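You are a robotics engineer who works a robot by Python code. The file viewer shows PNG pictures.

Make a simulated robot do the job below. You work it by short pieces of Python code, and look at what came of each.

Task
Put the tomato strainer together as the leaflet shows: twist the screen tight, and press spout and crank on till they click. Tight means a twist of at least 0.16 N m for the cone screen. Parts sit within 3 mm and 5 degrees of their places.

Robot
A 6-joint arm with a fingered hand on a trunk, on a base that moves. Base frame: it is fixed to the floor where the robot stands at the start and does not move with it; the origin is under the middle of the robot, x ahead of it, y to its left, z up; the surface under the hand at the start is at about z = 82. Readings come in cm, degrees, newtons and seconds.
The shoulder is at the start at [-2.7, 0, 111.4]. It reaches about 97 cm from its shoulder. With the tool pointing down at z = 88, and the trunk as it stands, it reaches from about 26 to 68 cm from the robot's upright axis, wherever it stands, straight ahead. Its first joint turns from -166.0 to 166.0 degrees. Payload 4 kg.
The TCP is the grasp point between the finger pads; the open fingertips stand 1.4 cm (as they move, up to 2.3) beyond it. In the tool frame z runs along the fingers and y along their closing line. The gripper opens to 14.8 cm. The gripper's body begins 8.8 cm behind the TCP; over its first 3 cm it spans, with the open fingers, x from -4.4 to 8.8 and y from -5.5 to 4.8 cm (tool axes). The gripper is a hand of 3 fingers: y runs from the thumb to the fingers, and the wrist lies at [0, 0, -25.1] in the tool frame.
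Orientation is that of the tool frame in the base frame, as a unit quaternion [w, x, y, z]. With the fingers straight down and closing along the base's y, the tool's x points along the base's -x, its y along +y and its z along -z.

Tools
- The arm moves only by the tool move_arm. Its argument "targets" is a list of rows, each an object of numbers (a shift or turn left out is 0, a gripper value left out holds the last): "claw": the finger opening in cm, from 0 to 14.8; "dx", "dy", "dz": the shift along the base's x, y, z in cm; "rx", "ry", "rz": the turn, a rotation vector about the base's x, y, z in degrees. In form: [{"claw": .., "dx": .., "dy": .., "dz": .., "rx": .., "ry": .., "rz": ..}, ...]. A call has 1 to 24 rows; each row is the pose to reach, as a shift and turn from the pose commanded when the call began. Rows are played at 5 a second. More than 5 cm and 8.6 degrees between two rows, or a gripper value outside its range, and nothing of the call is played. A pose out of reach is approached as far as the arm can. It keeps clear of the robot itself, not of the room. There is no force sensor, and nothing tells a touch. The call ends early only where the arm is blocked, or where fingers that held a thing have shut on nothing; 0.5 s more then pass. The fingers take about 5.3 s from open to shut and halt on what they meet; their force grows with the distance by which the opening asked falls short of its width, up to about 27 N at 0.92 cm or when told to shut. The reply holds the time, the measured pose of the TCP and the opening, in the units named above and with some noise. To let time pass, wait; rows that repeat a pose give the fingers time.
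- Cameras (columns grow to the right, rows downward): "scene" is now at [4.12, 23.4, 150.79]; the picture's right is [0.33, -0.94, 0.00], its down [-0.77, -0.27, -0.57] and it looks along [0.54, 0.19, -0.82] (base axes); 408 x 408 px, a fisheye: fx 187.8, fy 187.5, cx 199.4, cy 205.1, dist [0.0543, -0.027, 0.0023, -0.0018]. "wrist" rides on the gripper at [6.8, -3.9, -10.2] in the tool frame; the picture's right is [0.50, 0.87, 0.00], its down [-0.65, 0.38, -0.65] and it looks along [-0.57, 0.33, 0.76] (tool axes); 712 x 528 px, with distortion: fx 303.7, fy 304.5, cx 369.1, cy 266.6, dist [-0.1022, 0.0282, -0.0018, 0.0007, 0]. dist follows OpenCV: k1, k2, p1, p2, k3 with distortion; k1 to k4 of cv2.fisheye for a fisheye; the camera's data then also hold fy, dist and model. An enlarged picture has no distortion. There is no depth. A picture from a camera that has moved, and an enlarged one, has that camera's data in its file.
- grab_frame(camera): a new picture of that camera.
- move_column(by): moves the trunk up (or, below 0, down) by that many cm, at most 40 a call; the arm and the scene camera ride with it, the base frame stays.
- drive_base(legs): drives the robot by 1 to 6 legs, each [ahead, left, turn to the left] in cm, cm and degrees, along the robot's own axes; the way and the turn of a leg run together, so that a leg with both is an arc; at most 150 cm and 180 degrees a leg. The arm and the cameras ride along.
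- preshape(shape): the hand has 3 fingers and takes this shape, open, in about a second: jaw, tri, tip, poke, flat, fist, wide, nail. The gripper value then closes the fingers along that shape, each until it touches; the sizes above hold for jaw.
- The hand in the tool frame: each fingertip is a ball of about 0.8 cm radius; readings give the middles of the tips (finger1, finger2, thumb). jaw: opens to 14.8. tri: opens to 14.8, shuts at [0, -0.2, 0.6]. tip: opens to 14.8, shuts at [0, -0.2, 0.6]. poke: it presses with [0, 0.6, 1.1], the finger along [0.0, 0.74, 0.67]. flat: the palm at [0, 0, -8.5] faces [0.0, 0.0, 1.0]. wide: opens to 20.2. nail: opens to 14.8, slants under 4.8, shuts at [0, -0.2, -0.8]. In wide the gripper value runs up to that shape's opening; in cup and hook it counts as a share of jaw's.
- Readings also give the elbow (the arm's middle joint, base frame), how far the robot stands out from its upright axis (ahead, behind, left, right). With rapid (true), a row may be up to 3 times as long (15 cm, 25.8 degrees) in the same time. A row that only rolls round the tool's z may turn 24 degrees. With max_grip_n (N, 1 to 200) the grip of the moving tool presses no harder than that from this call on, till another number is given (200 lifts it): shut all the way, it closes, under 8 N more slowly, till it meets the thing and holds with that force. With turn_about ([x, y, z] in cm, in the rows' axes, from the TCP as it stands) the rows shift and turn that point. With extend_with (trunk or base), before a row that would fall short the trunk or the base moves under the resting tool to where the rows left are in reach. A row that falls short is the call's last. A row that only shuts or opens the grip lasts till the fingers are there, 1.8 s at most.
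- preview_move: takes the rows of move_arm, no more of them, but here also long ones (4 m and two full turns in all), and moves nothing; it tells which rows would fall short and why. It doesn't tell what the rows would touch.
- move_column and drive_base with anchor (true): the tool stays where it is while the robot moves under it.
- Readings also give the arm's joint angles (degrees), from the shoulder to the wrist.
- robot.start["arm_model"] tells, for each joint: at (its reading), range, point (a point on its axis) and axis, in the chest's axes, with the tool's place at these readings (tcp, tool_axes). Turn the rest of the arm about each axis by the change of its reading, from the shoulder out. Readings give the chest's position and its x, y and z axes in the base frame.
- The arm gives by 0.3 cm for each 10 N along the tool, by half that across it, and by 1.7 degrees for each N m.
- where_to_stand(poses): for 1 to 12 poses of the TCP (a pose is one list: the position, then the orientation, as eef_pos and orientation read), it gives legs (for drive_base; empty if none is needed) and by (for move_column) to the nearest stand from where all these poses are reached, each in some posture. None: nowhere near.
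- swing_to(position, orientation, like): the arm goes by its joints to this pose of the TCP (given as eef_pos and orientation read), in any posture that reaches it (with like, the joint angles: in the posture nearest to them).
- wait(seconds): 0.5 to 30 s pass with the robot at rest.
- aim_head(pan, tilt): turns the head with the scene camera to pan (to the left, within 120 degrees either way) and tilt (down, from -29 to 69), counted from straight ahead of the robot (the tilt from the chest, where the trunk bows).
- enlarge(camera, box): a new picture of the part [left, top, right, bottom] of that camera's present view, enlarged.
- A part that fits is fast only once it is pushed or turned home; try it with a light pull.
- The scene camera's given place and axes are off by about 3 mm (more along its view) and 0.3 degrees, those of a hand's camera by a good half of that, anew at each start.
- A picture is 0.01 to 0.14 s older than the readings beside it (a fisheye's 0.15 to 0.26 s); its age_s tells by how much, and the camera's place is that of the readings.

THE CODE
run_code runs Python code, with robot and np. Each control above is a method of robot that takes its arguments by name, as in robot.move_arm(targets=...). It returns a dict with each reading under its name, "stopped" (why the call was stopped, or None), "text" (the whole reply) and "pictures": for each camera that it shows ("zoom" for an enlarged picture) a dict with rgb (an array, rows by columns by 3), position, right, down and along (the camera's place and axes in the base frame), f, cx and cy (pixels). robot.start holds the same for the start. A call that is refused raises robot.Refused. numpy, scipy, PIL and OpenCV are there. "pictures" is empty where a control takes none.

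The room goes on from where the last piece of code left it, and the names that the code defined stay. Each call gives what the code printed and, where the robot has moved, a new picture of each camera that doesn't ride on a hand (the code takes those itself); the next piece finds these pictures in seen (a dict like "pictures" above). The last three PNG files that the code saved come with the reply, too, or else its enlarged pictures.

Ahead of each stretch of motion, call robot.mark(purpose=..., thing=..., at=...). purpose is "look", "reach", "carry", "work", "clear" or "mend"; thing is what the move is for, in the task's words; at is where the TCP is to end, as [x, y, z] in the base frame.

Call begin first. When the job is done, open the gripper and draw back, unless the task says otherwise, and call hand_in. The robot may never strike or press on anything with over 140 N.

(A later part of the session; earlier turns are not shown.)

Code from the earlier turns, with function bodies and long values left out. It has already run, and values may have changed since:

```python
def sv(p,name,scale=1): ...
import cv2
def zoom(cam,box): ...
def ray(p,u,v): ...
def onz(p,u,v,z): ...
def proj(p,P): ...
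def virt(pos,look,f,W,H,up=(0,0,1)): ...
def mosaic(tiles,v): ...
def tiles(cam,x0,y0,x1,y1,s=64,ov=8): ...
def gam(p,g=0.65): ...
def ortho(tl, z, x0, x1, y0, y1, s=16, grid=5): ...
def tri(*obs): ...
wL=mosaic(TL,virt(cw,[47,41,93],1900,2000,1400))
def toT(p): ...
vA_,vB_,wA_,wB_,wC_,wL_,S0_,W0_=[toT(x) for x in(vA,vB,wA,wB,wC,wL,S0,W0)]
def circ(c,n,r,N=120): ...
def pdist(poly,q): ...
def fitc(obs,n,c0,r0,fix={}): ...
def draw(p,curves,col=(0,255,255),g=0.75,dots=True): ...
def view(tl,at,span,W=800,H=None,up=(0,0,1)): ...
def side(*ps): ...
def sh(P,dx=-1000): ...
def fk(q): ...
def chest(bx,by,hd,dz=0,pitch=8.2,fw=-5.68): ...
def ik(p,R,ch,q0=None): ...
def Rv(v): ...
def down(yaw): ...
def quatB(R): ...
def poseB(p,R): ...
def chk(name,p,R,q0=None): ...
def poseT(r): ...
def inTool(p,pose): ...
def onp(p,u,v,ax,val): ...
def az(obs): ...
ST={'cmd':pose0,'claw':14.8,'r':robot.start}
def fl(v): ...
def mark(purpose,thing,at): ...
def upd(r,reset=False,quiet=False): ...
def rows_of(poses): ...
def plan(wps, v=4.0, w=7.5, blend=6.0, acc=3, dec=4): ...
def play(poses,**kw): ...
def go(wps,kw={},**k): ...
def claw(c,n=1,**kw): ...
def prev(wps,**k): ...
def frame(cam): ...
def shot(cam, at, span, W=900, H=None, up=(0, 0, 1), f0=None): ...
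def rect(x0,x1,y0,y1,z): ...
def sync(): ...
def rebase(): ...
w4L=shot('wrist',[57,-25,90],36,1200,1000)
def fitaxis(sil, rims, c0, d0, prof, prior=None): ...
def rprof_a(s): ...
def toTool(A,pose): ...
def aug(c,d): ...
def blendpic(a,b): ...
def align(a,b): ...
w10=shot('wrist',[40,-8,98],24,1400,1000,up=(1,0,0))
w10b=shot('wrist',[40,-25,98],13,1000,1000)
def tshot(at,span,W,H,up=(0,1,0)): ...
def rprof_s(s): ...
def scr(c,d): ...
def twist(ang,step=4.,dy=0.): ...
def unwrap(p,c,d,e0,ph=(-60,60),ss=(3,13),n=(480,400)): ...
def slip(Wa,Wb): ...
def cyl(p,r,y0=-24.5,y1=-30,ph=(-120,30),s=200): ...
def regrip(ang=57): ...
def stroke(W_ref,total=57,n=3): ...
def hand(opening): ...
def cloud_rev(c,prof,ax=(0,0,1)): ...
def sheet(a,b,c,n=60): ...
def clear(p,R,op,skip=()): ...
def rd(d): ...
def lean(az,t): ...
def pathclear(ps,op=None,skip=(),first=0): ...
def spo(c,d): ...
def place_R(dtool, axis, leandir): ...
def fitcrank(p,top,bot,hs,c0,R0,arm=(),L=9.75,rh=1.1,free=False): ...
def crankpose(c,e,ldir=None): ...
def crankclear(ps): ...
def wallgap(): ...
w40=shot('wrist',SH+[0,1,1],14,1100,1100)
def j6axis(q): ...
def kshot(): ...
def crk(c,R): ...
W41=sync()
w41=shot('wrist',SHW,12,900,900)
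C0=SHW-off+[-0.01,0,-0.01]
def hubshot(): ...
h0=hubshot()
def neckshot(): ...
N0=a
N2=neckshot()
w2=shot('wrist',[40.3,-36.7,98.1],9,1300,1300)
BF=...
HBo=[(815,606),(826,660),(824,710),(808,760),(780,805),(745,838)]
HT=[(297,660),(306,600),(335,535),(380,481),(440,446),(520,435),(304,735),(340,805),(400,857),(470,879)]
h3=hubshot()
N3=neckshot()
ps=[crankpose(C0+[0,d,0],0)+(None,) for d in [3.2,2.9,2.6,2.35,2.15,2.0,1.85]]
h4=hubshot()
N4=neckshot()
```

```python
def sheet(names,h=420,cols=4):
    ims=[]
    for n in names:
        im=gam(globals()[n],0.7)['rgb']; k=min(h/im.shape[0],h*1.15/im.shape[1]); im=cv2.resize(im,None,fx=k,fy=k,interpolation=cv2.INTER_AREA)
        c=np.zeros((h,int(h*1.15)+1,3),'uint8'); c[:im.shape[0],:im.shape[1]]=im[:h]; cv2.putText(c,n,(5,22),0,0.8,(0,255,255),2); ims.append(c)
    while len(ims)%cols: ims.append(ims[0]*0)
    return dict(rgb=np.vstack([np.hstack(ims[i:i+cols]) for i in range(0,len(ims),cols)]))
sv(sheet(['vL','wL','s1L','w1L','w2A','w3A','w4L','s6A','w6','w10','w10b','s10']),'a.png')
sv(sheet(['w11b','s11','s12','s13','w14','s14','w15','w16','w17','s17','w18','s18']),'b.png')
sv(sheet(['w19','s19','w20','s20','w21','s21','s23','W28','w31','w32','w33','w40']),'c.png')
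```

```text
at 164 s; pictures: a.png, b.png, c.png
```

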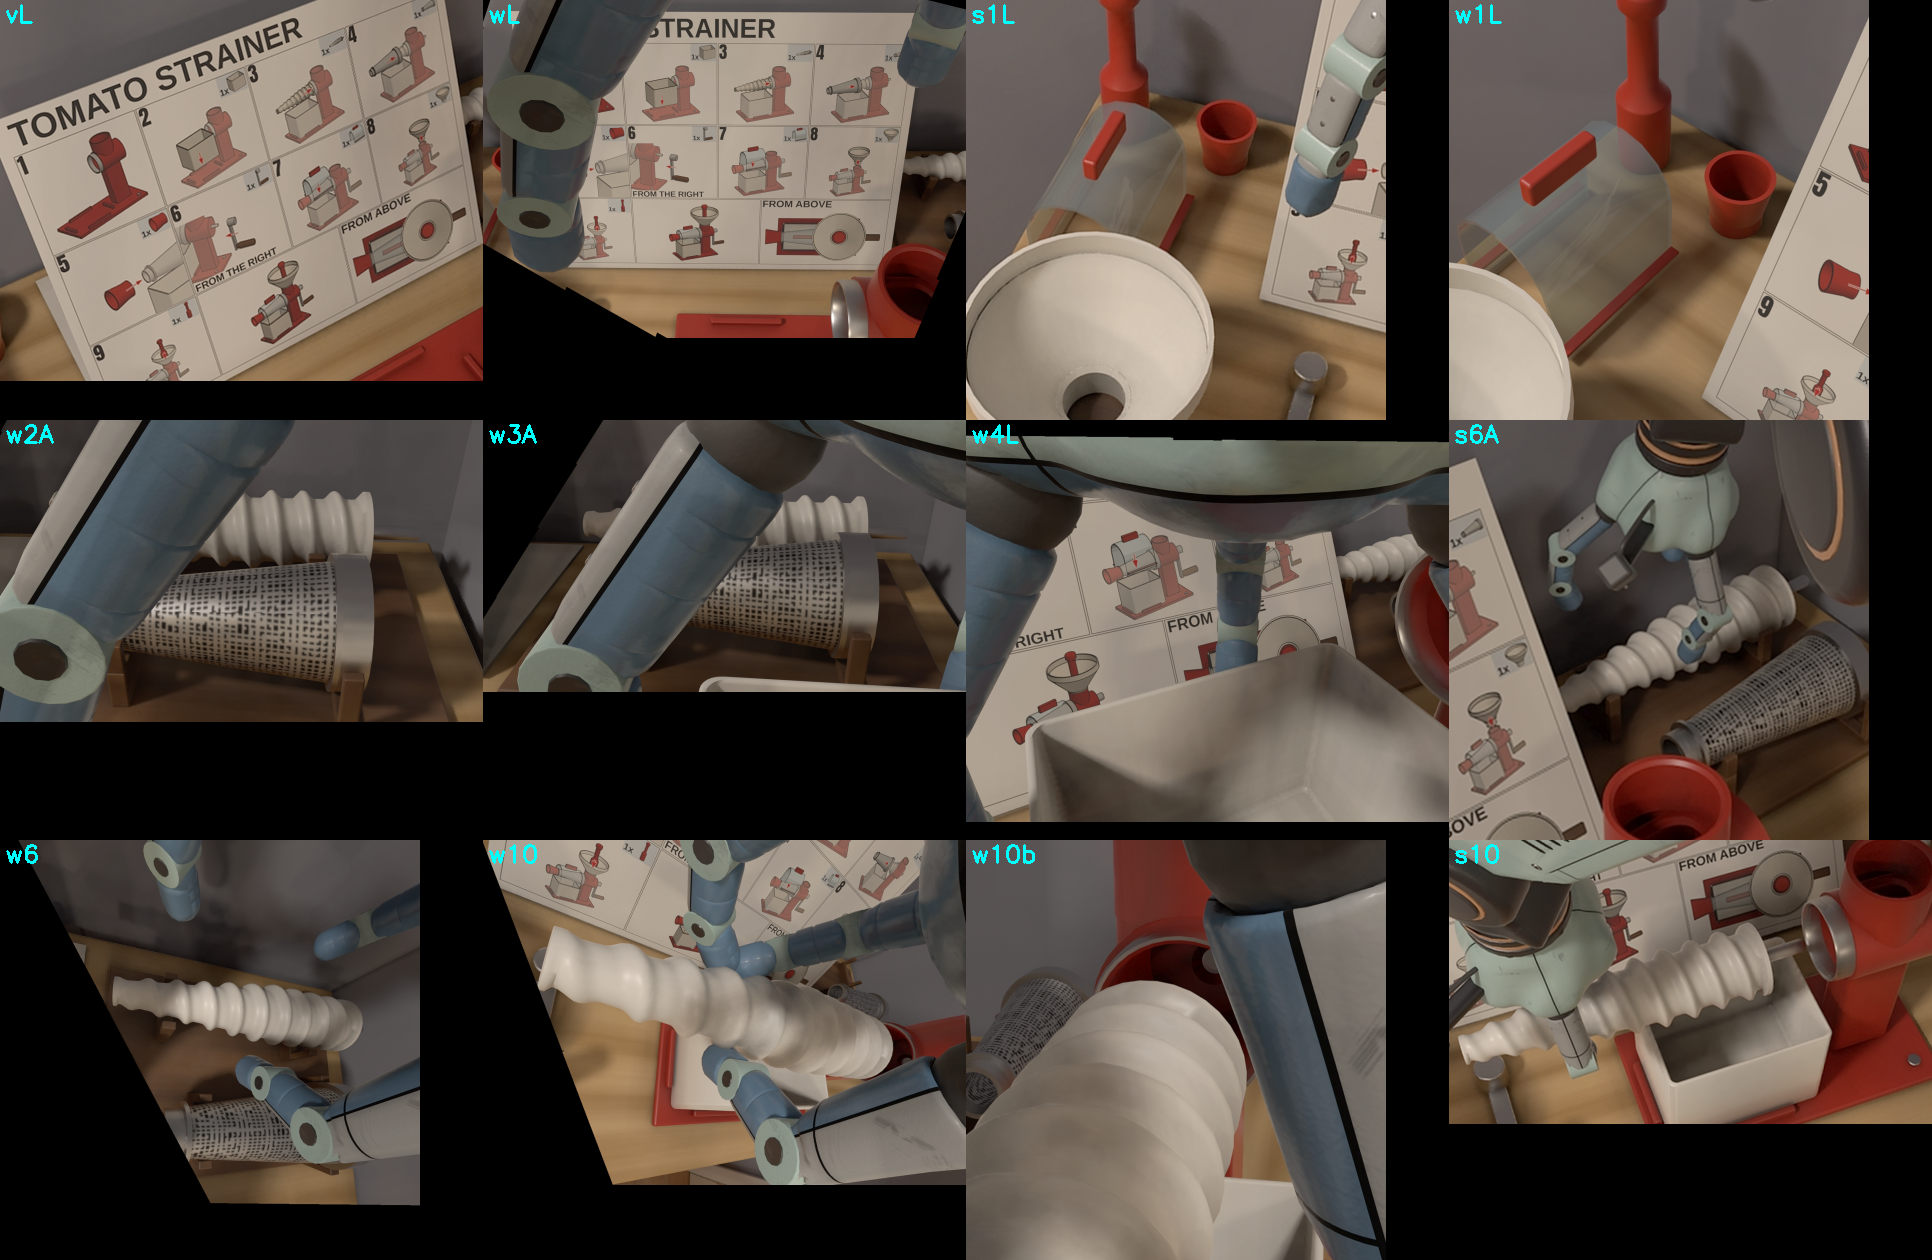

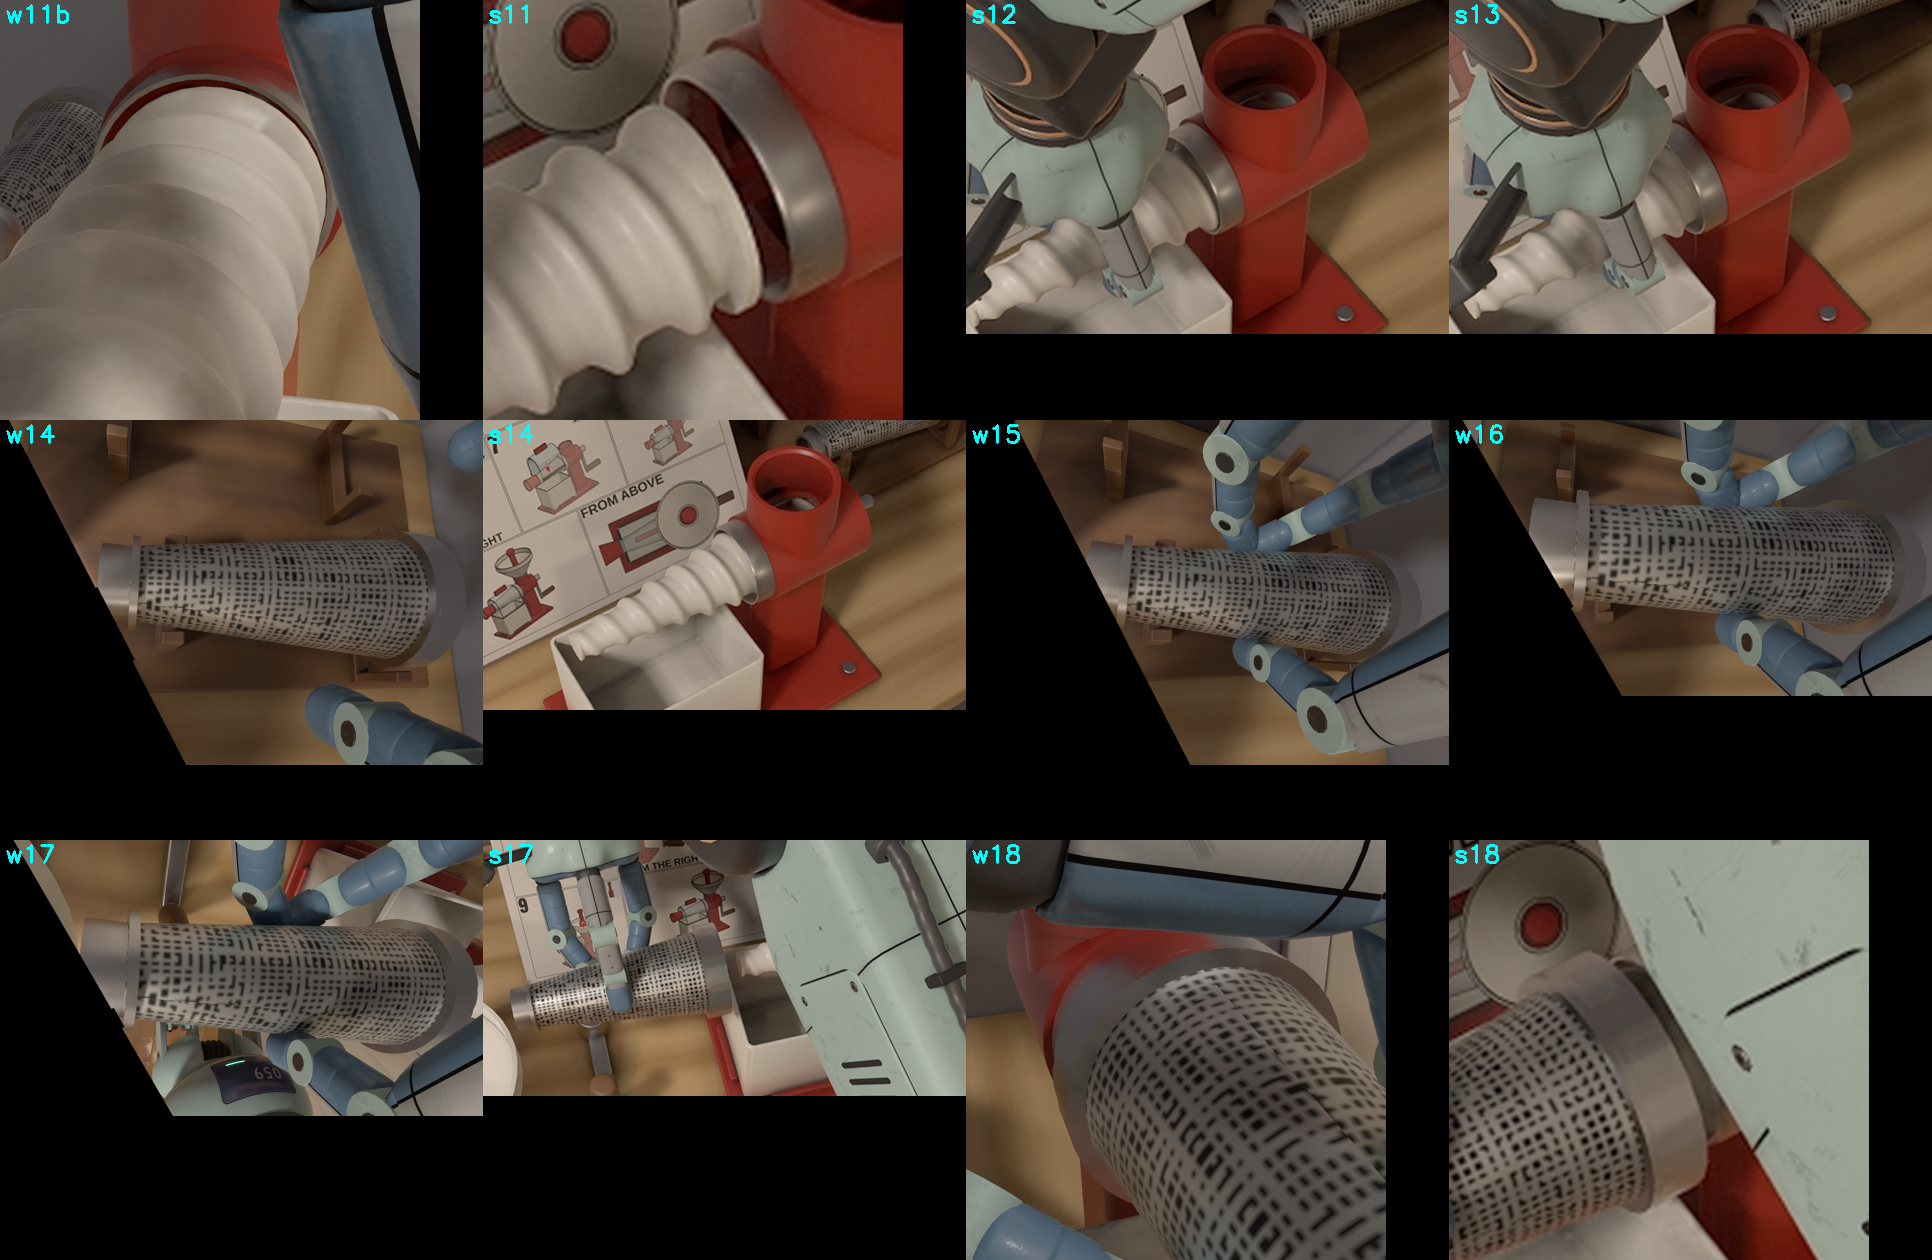

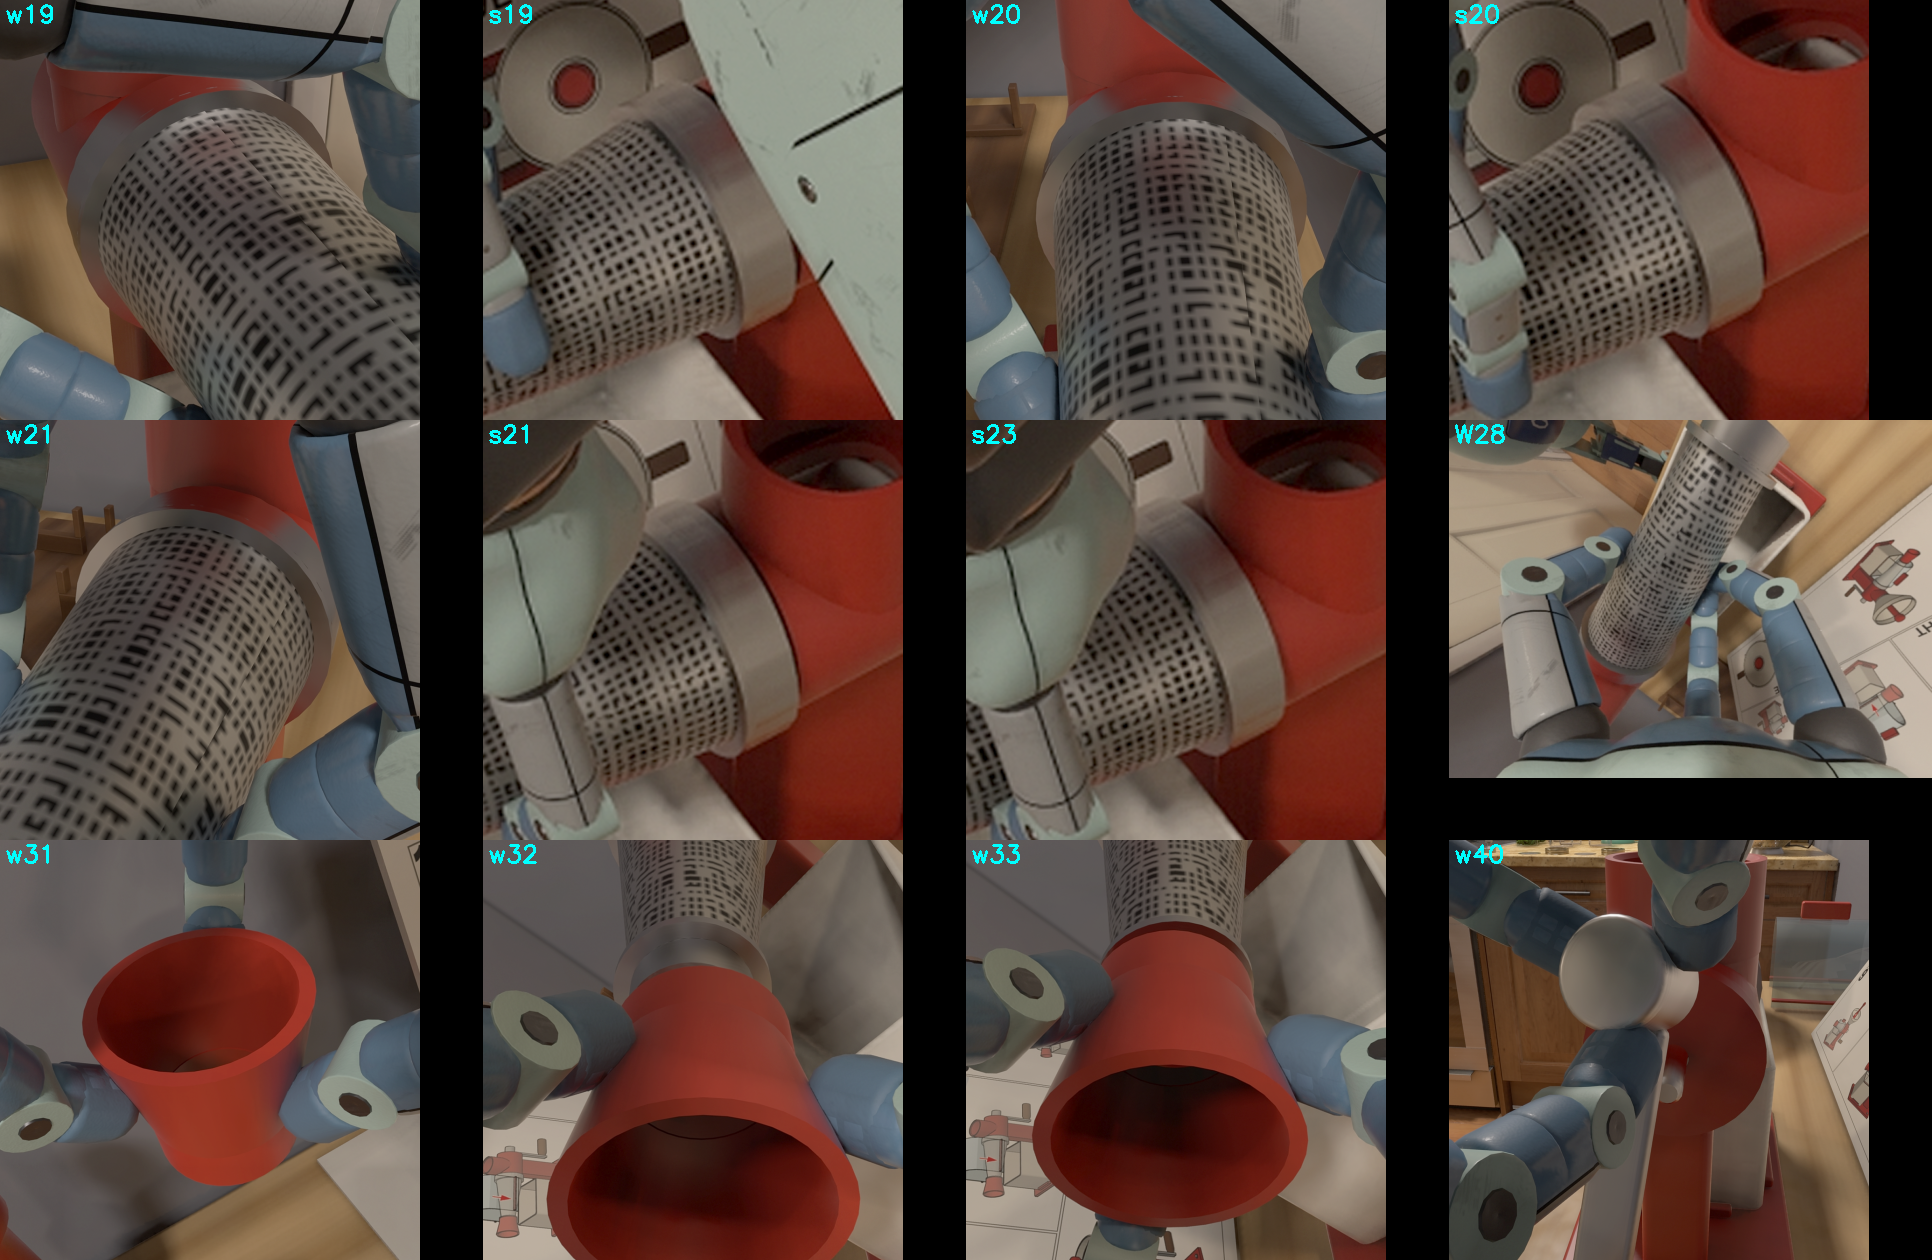

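```python
LO=np.array([52.7,4.3,82.0]); LU=np.array([0,-1.,0]); LV=np.array([66.6-52.7,0,27.0]); LV/=np.linalg.norm(LV)
def leaf(tl,u0,u1,v0,v1,s=100):
    n=np.cross(LU,-LV); c=np.array(tl[0]['position']); h=(LO-c)@n
    v=dict(position=c,right=LU,down=-LV,along=n,f=s*h,cx=((c-LO)@LU-u0)*s,cy=(v1-(c-LO)@LV)*s,W=int((u1-u0)*s),H=int((v1-v0)*s))
    return gam(mosaic(tl,v),0.7)
print([k for k in ['wL','vL','w4L','w10','lf','s10','s14'] if 'tiles' in globals()[k]])
A=leaf(w4L.get('tiles',[w4L]),12,42,0,19,60); B=leaf(wL.get('tiles',[wL]),10,42,0,19,60); Cc=leaf(w10.get('tiles',[w10]),0,42,0,19,45)
sv(A,'a.png'); sv(B,'b.png'); sv(Cc,'c.png')
```

```text
['w4L', 'w10', 'lf', 's10', 's14']
at 164 s; pictures: a.png, b.png, c.png
```

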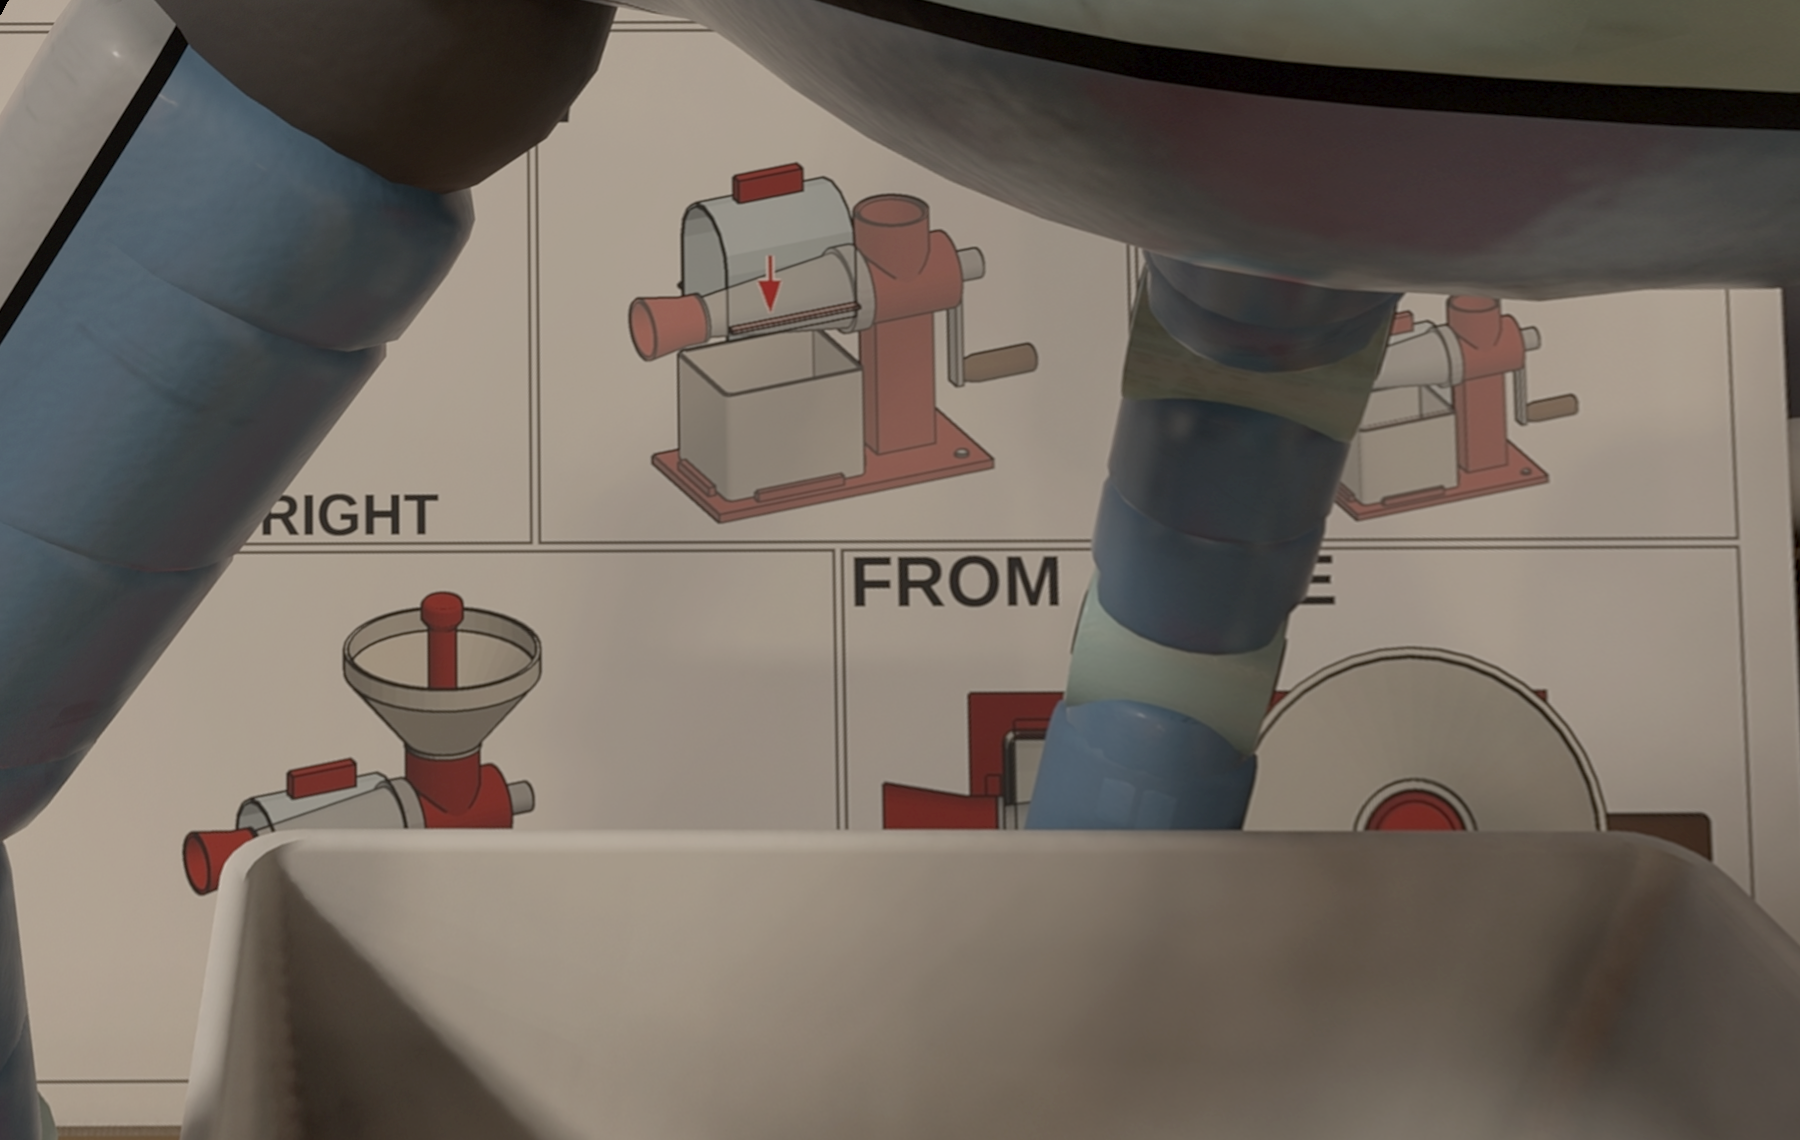

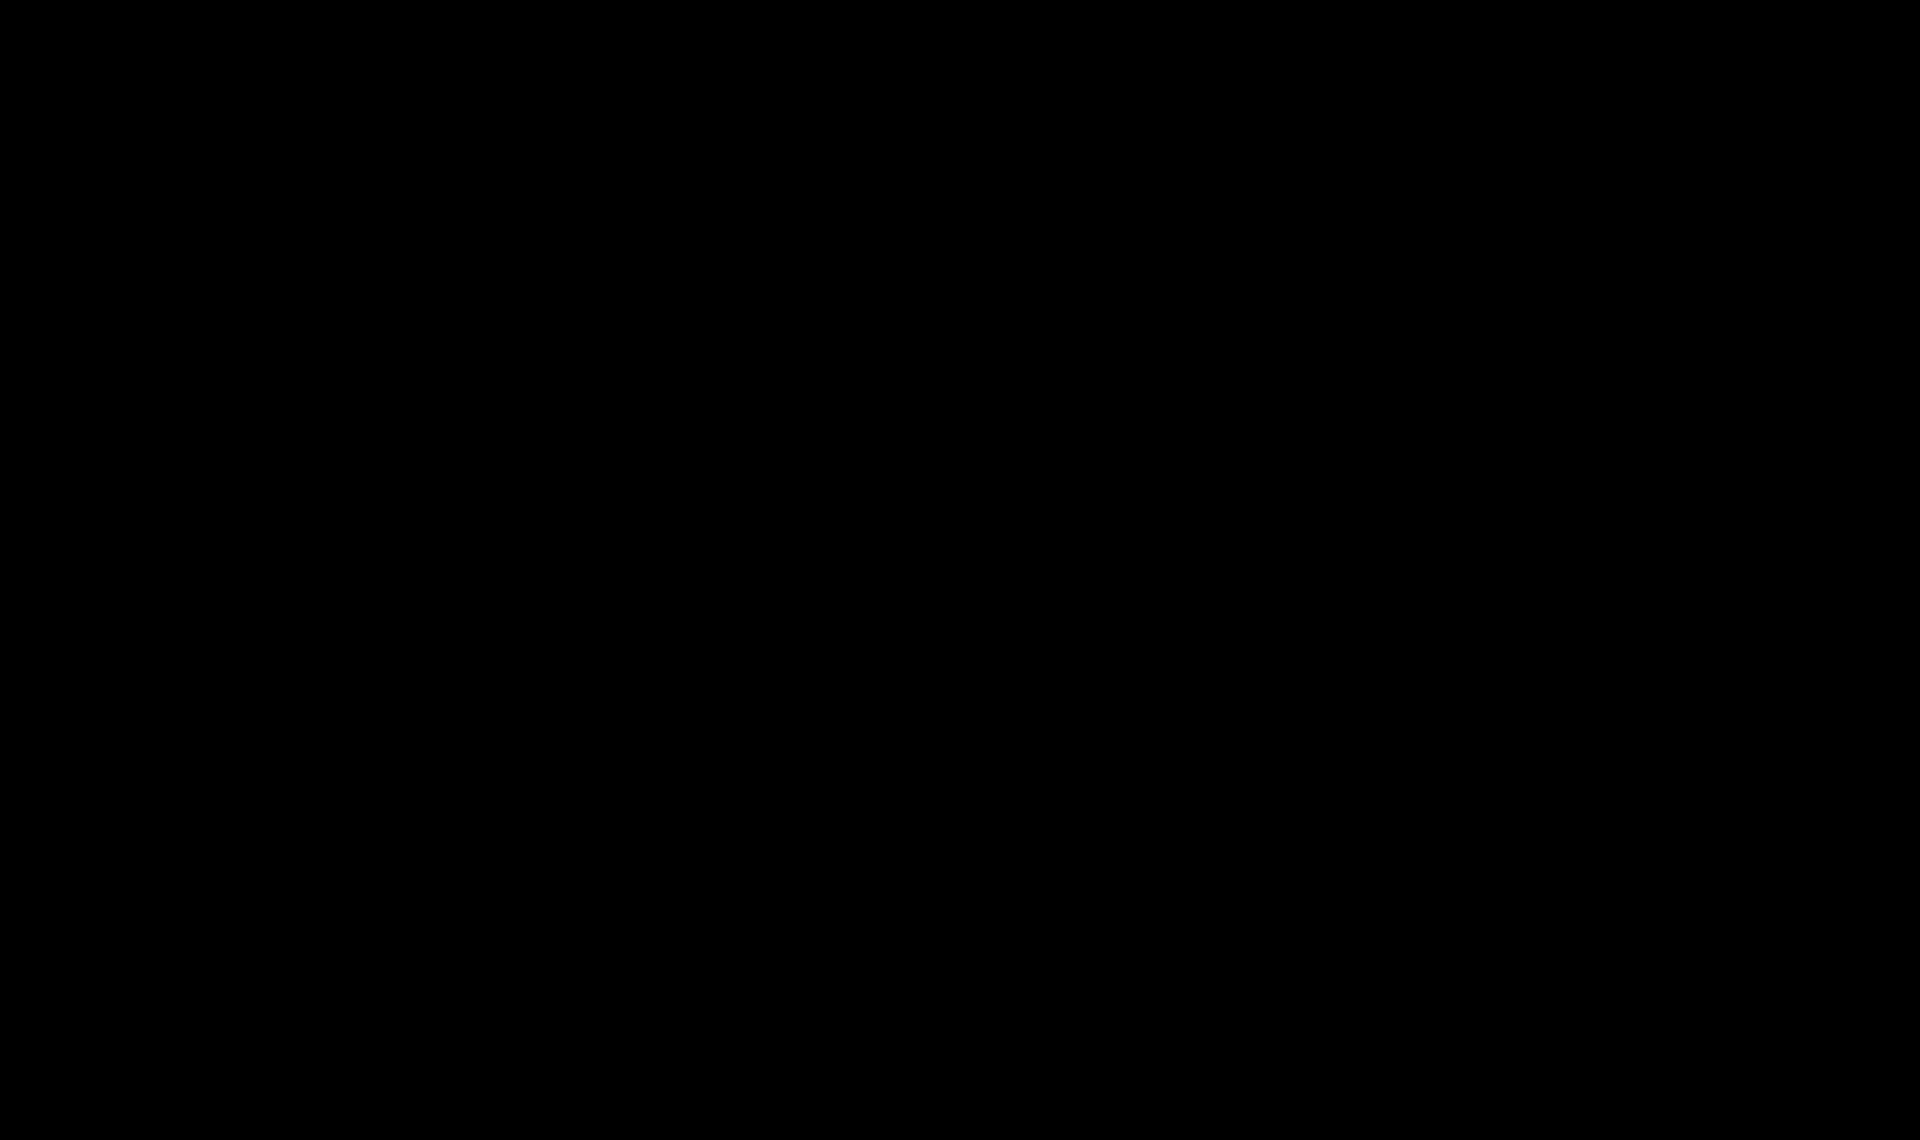

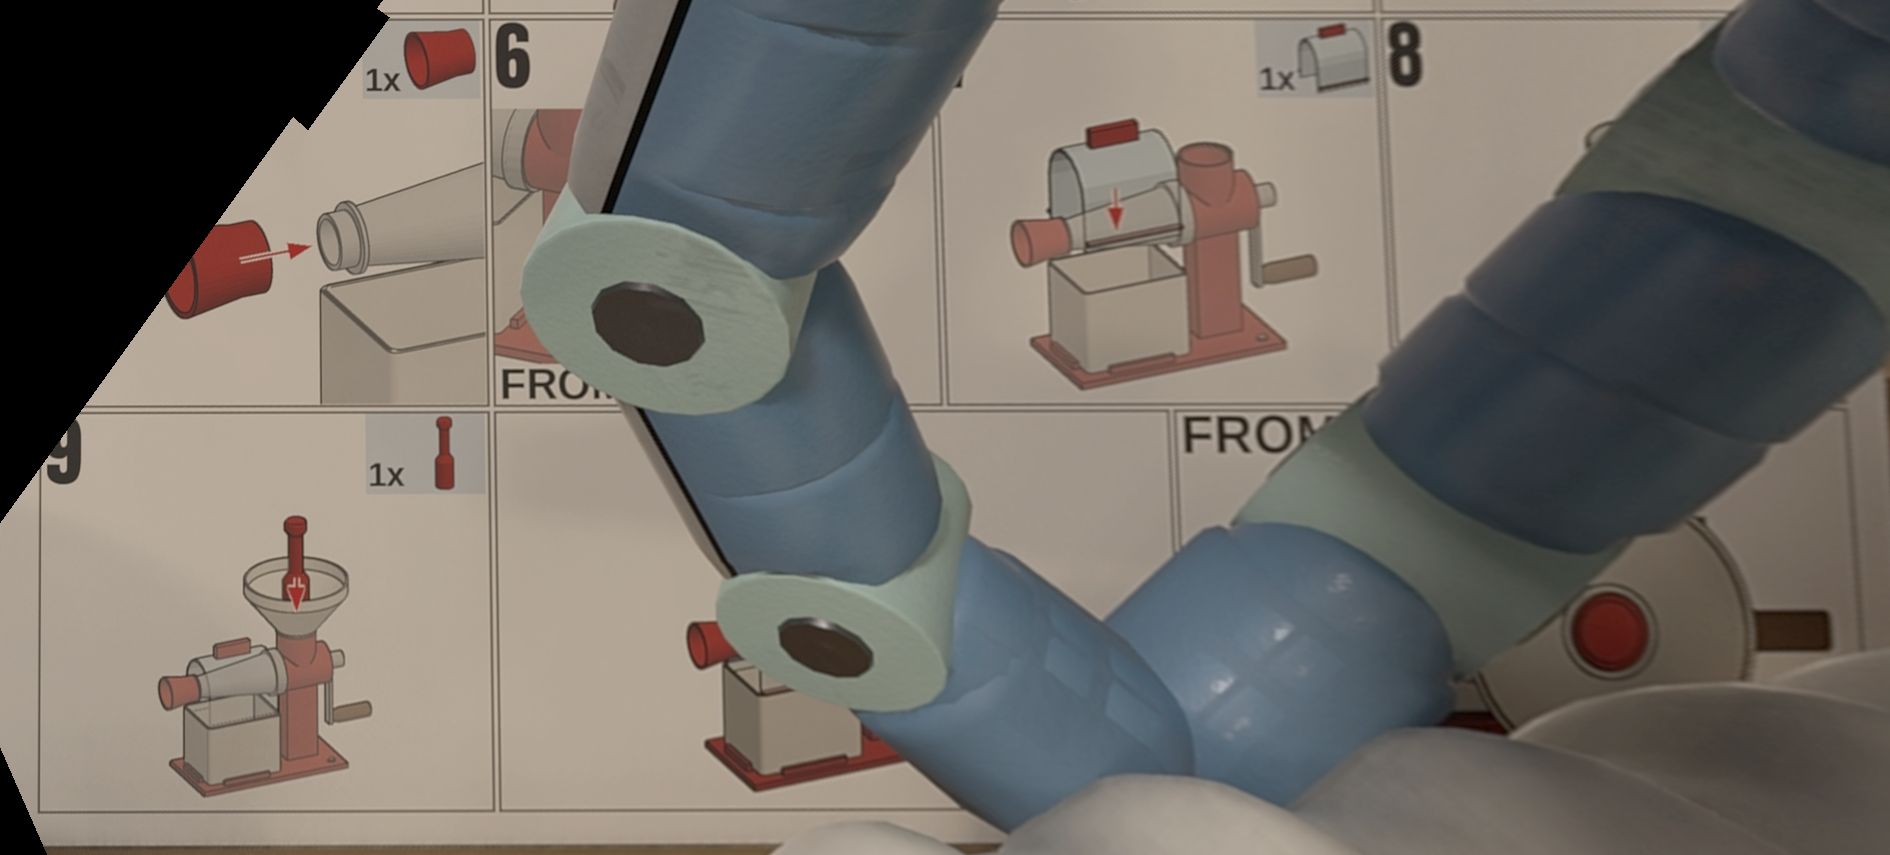

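```python
B=leaf([wL_],10,42,9,28,60); sv(B,'a.png')
def avgleaf(at,span,box,s,n=4):
    acc=0
    for i in range(n):
        t=shot('scene',at,span,900,900); o=leaf(t['tiles'],*box,s); acc=acc+o['rgb'].astype(float)
    o['rgb']=(acc/n).astype('uint8'); return o
P6=avgleaf(LO+LU*16+LV*14,14,(10.5,21.5,9.5,18.5),110); sv(P6,'b.png')
P4=avgleaf(LO+LU*36+LV*23,14,(30.5,41.5,18.5,27.5),110); sv(P4,'c.png')
```

```text
at 164 s; pictures: a.png, b.png, c.png
```

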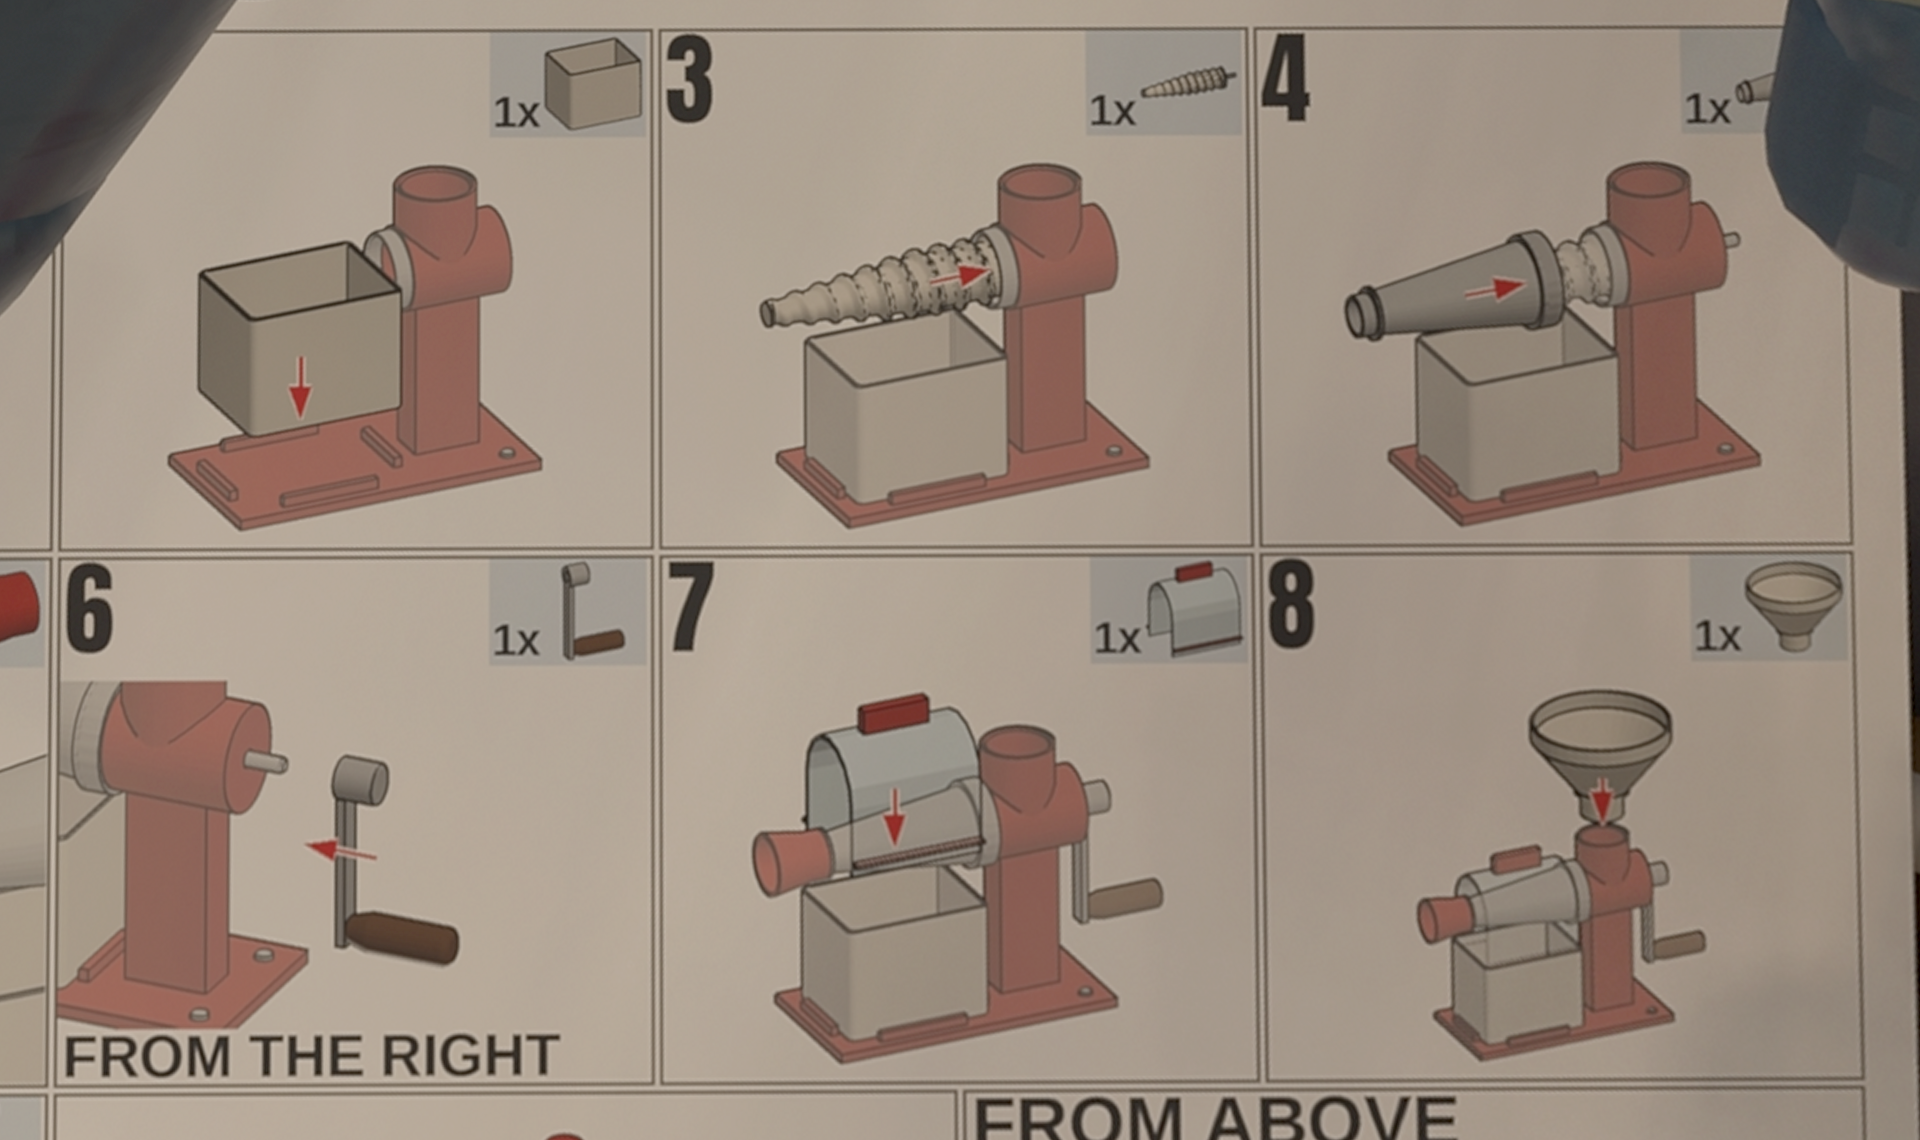

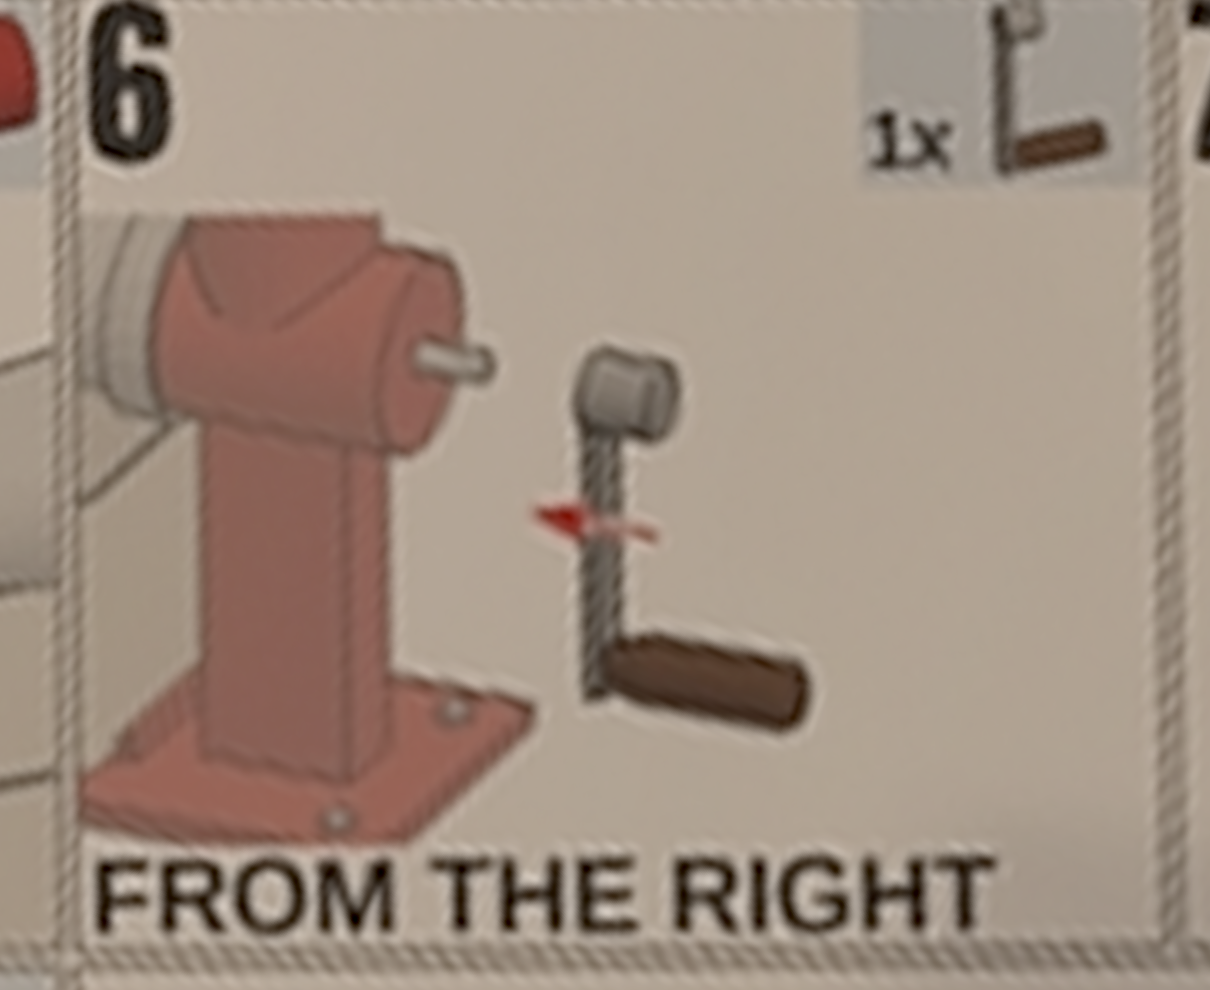

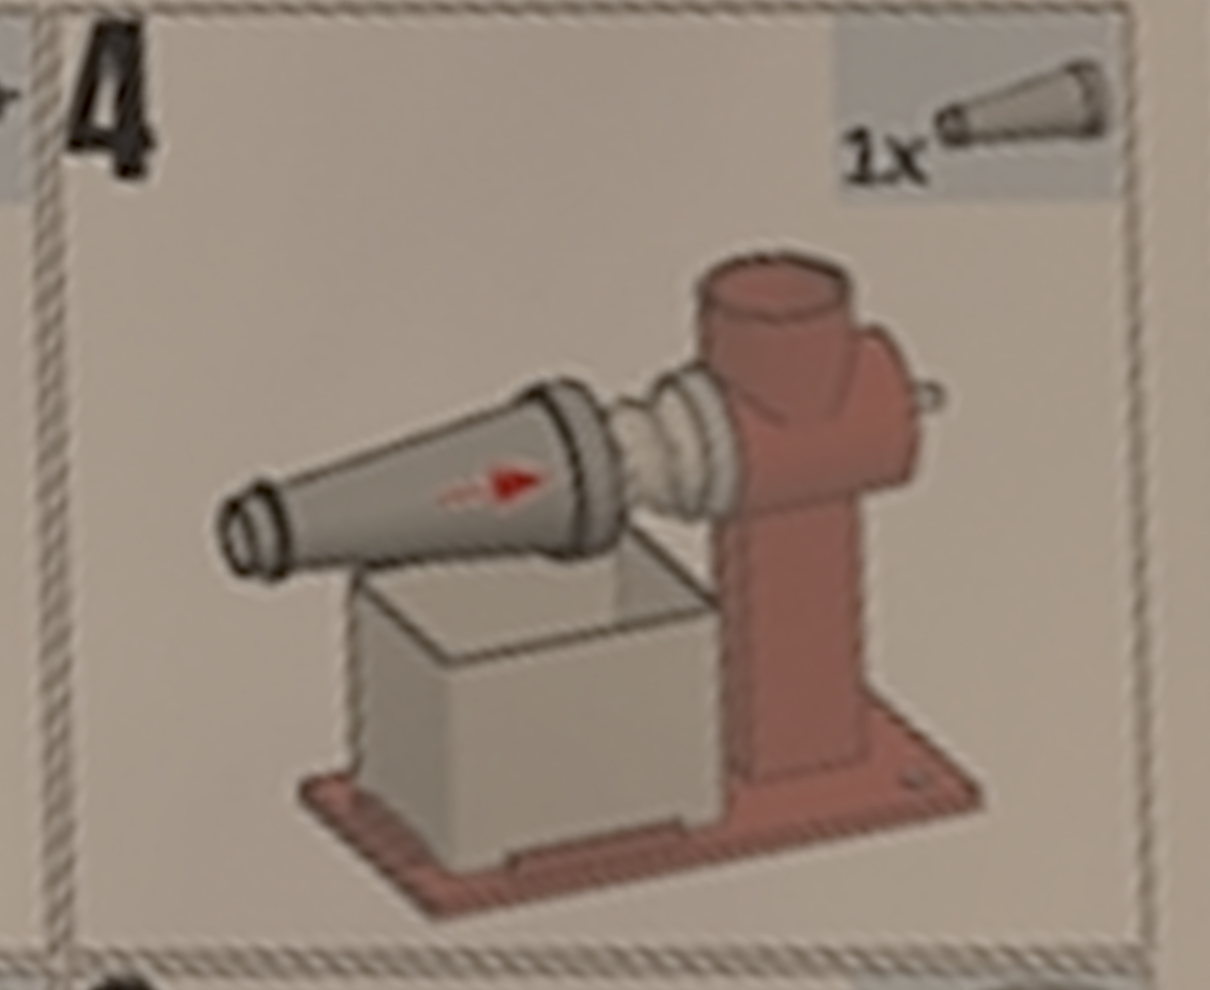

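```python
def camview(w,fr,like,lf):
    # re-render w (taken with raw frame fr) in the camera-fixed view 'like' (taken with raw frame lf)
    A=np.stack([fr['right'],fr['down'],fr['along']],1)@np.stack([lf['right'],lf['down'],lf['along']],1).T
    v=dict(like); v.update(position=fr['position'],right=A@like['right'],down=A@like['down'],along=A@like['along']); return mosaic(w['tiles'],v)
F4=frame('wrist'); h4=hubshot()
hpre=camview(w41,W41,h4,F4)
def anag(a,b):
    ga=gam(a,0.55)['rgb'].mean(2); gb=gam(b,0.55)['rgb'].mean(2); return dict(rgb=np.dstack([ga,gb,gb]).clip(0,170).__mul__(1.5).astype('uint8'))
sv(side(anag(hpre,h0),anag(h0,h4)),'a.png')
sv(gam(view(w40['tiles'],[40.4,-38,98.1],9,1100,1100),0.5),'b.png')
sv(gam(w10b,0.5),'c.png')
```

```text
at 164 s; pictures: a.png, b.png, c.png
```

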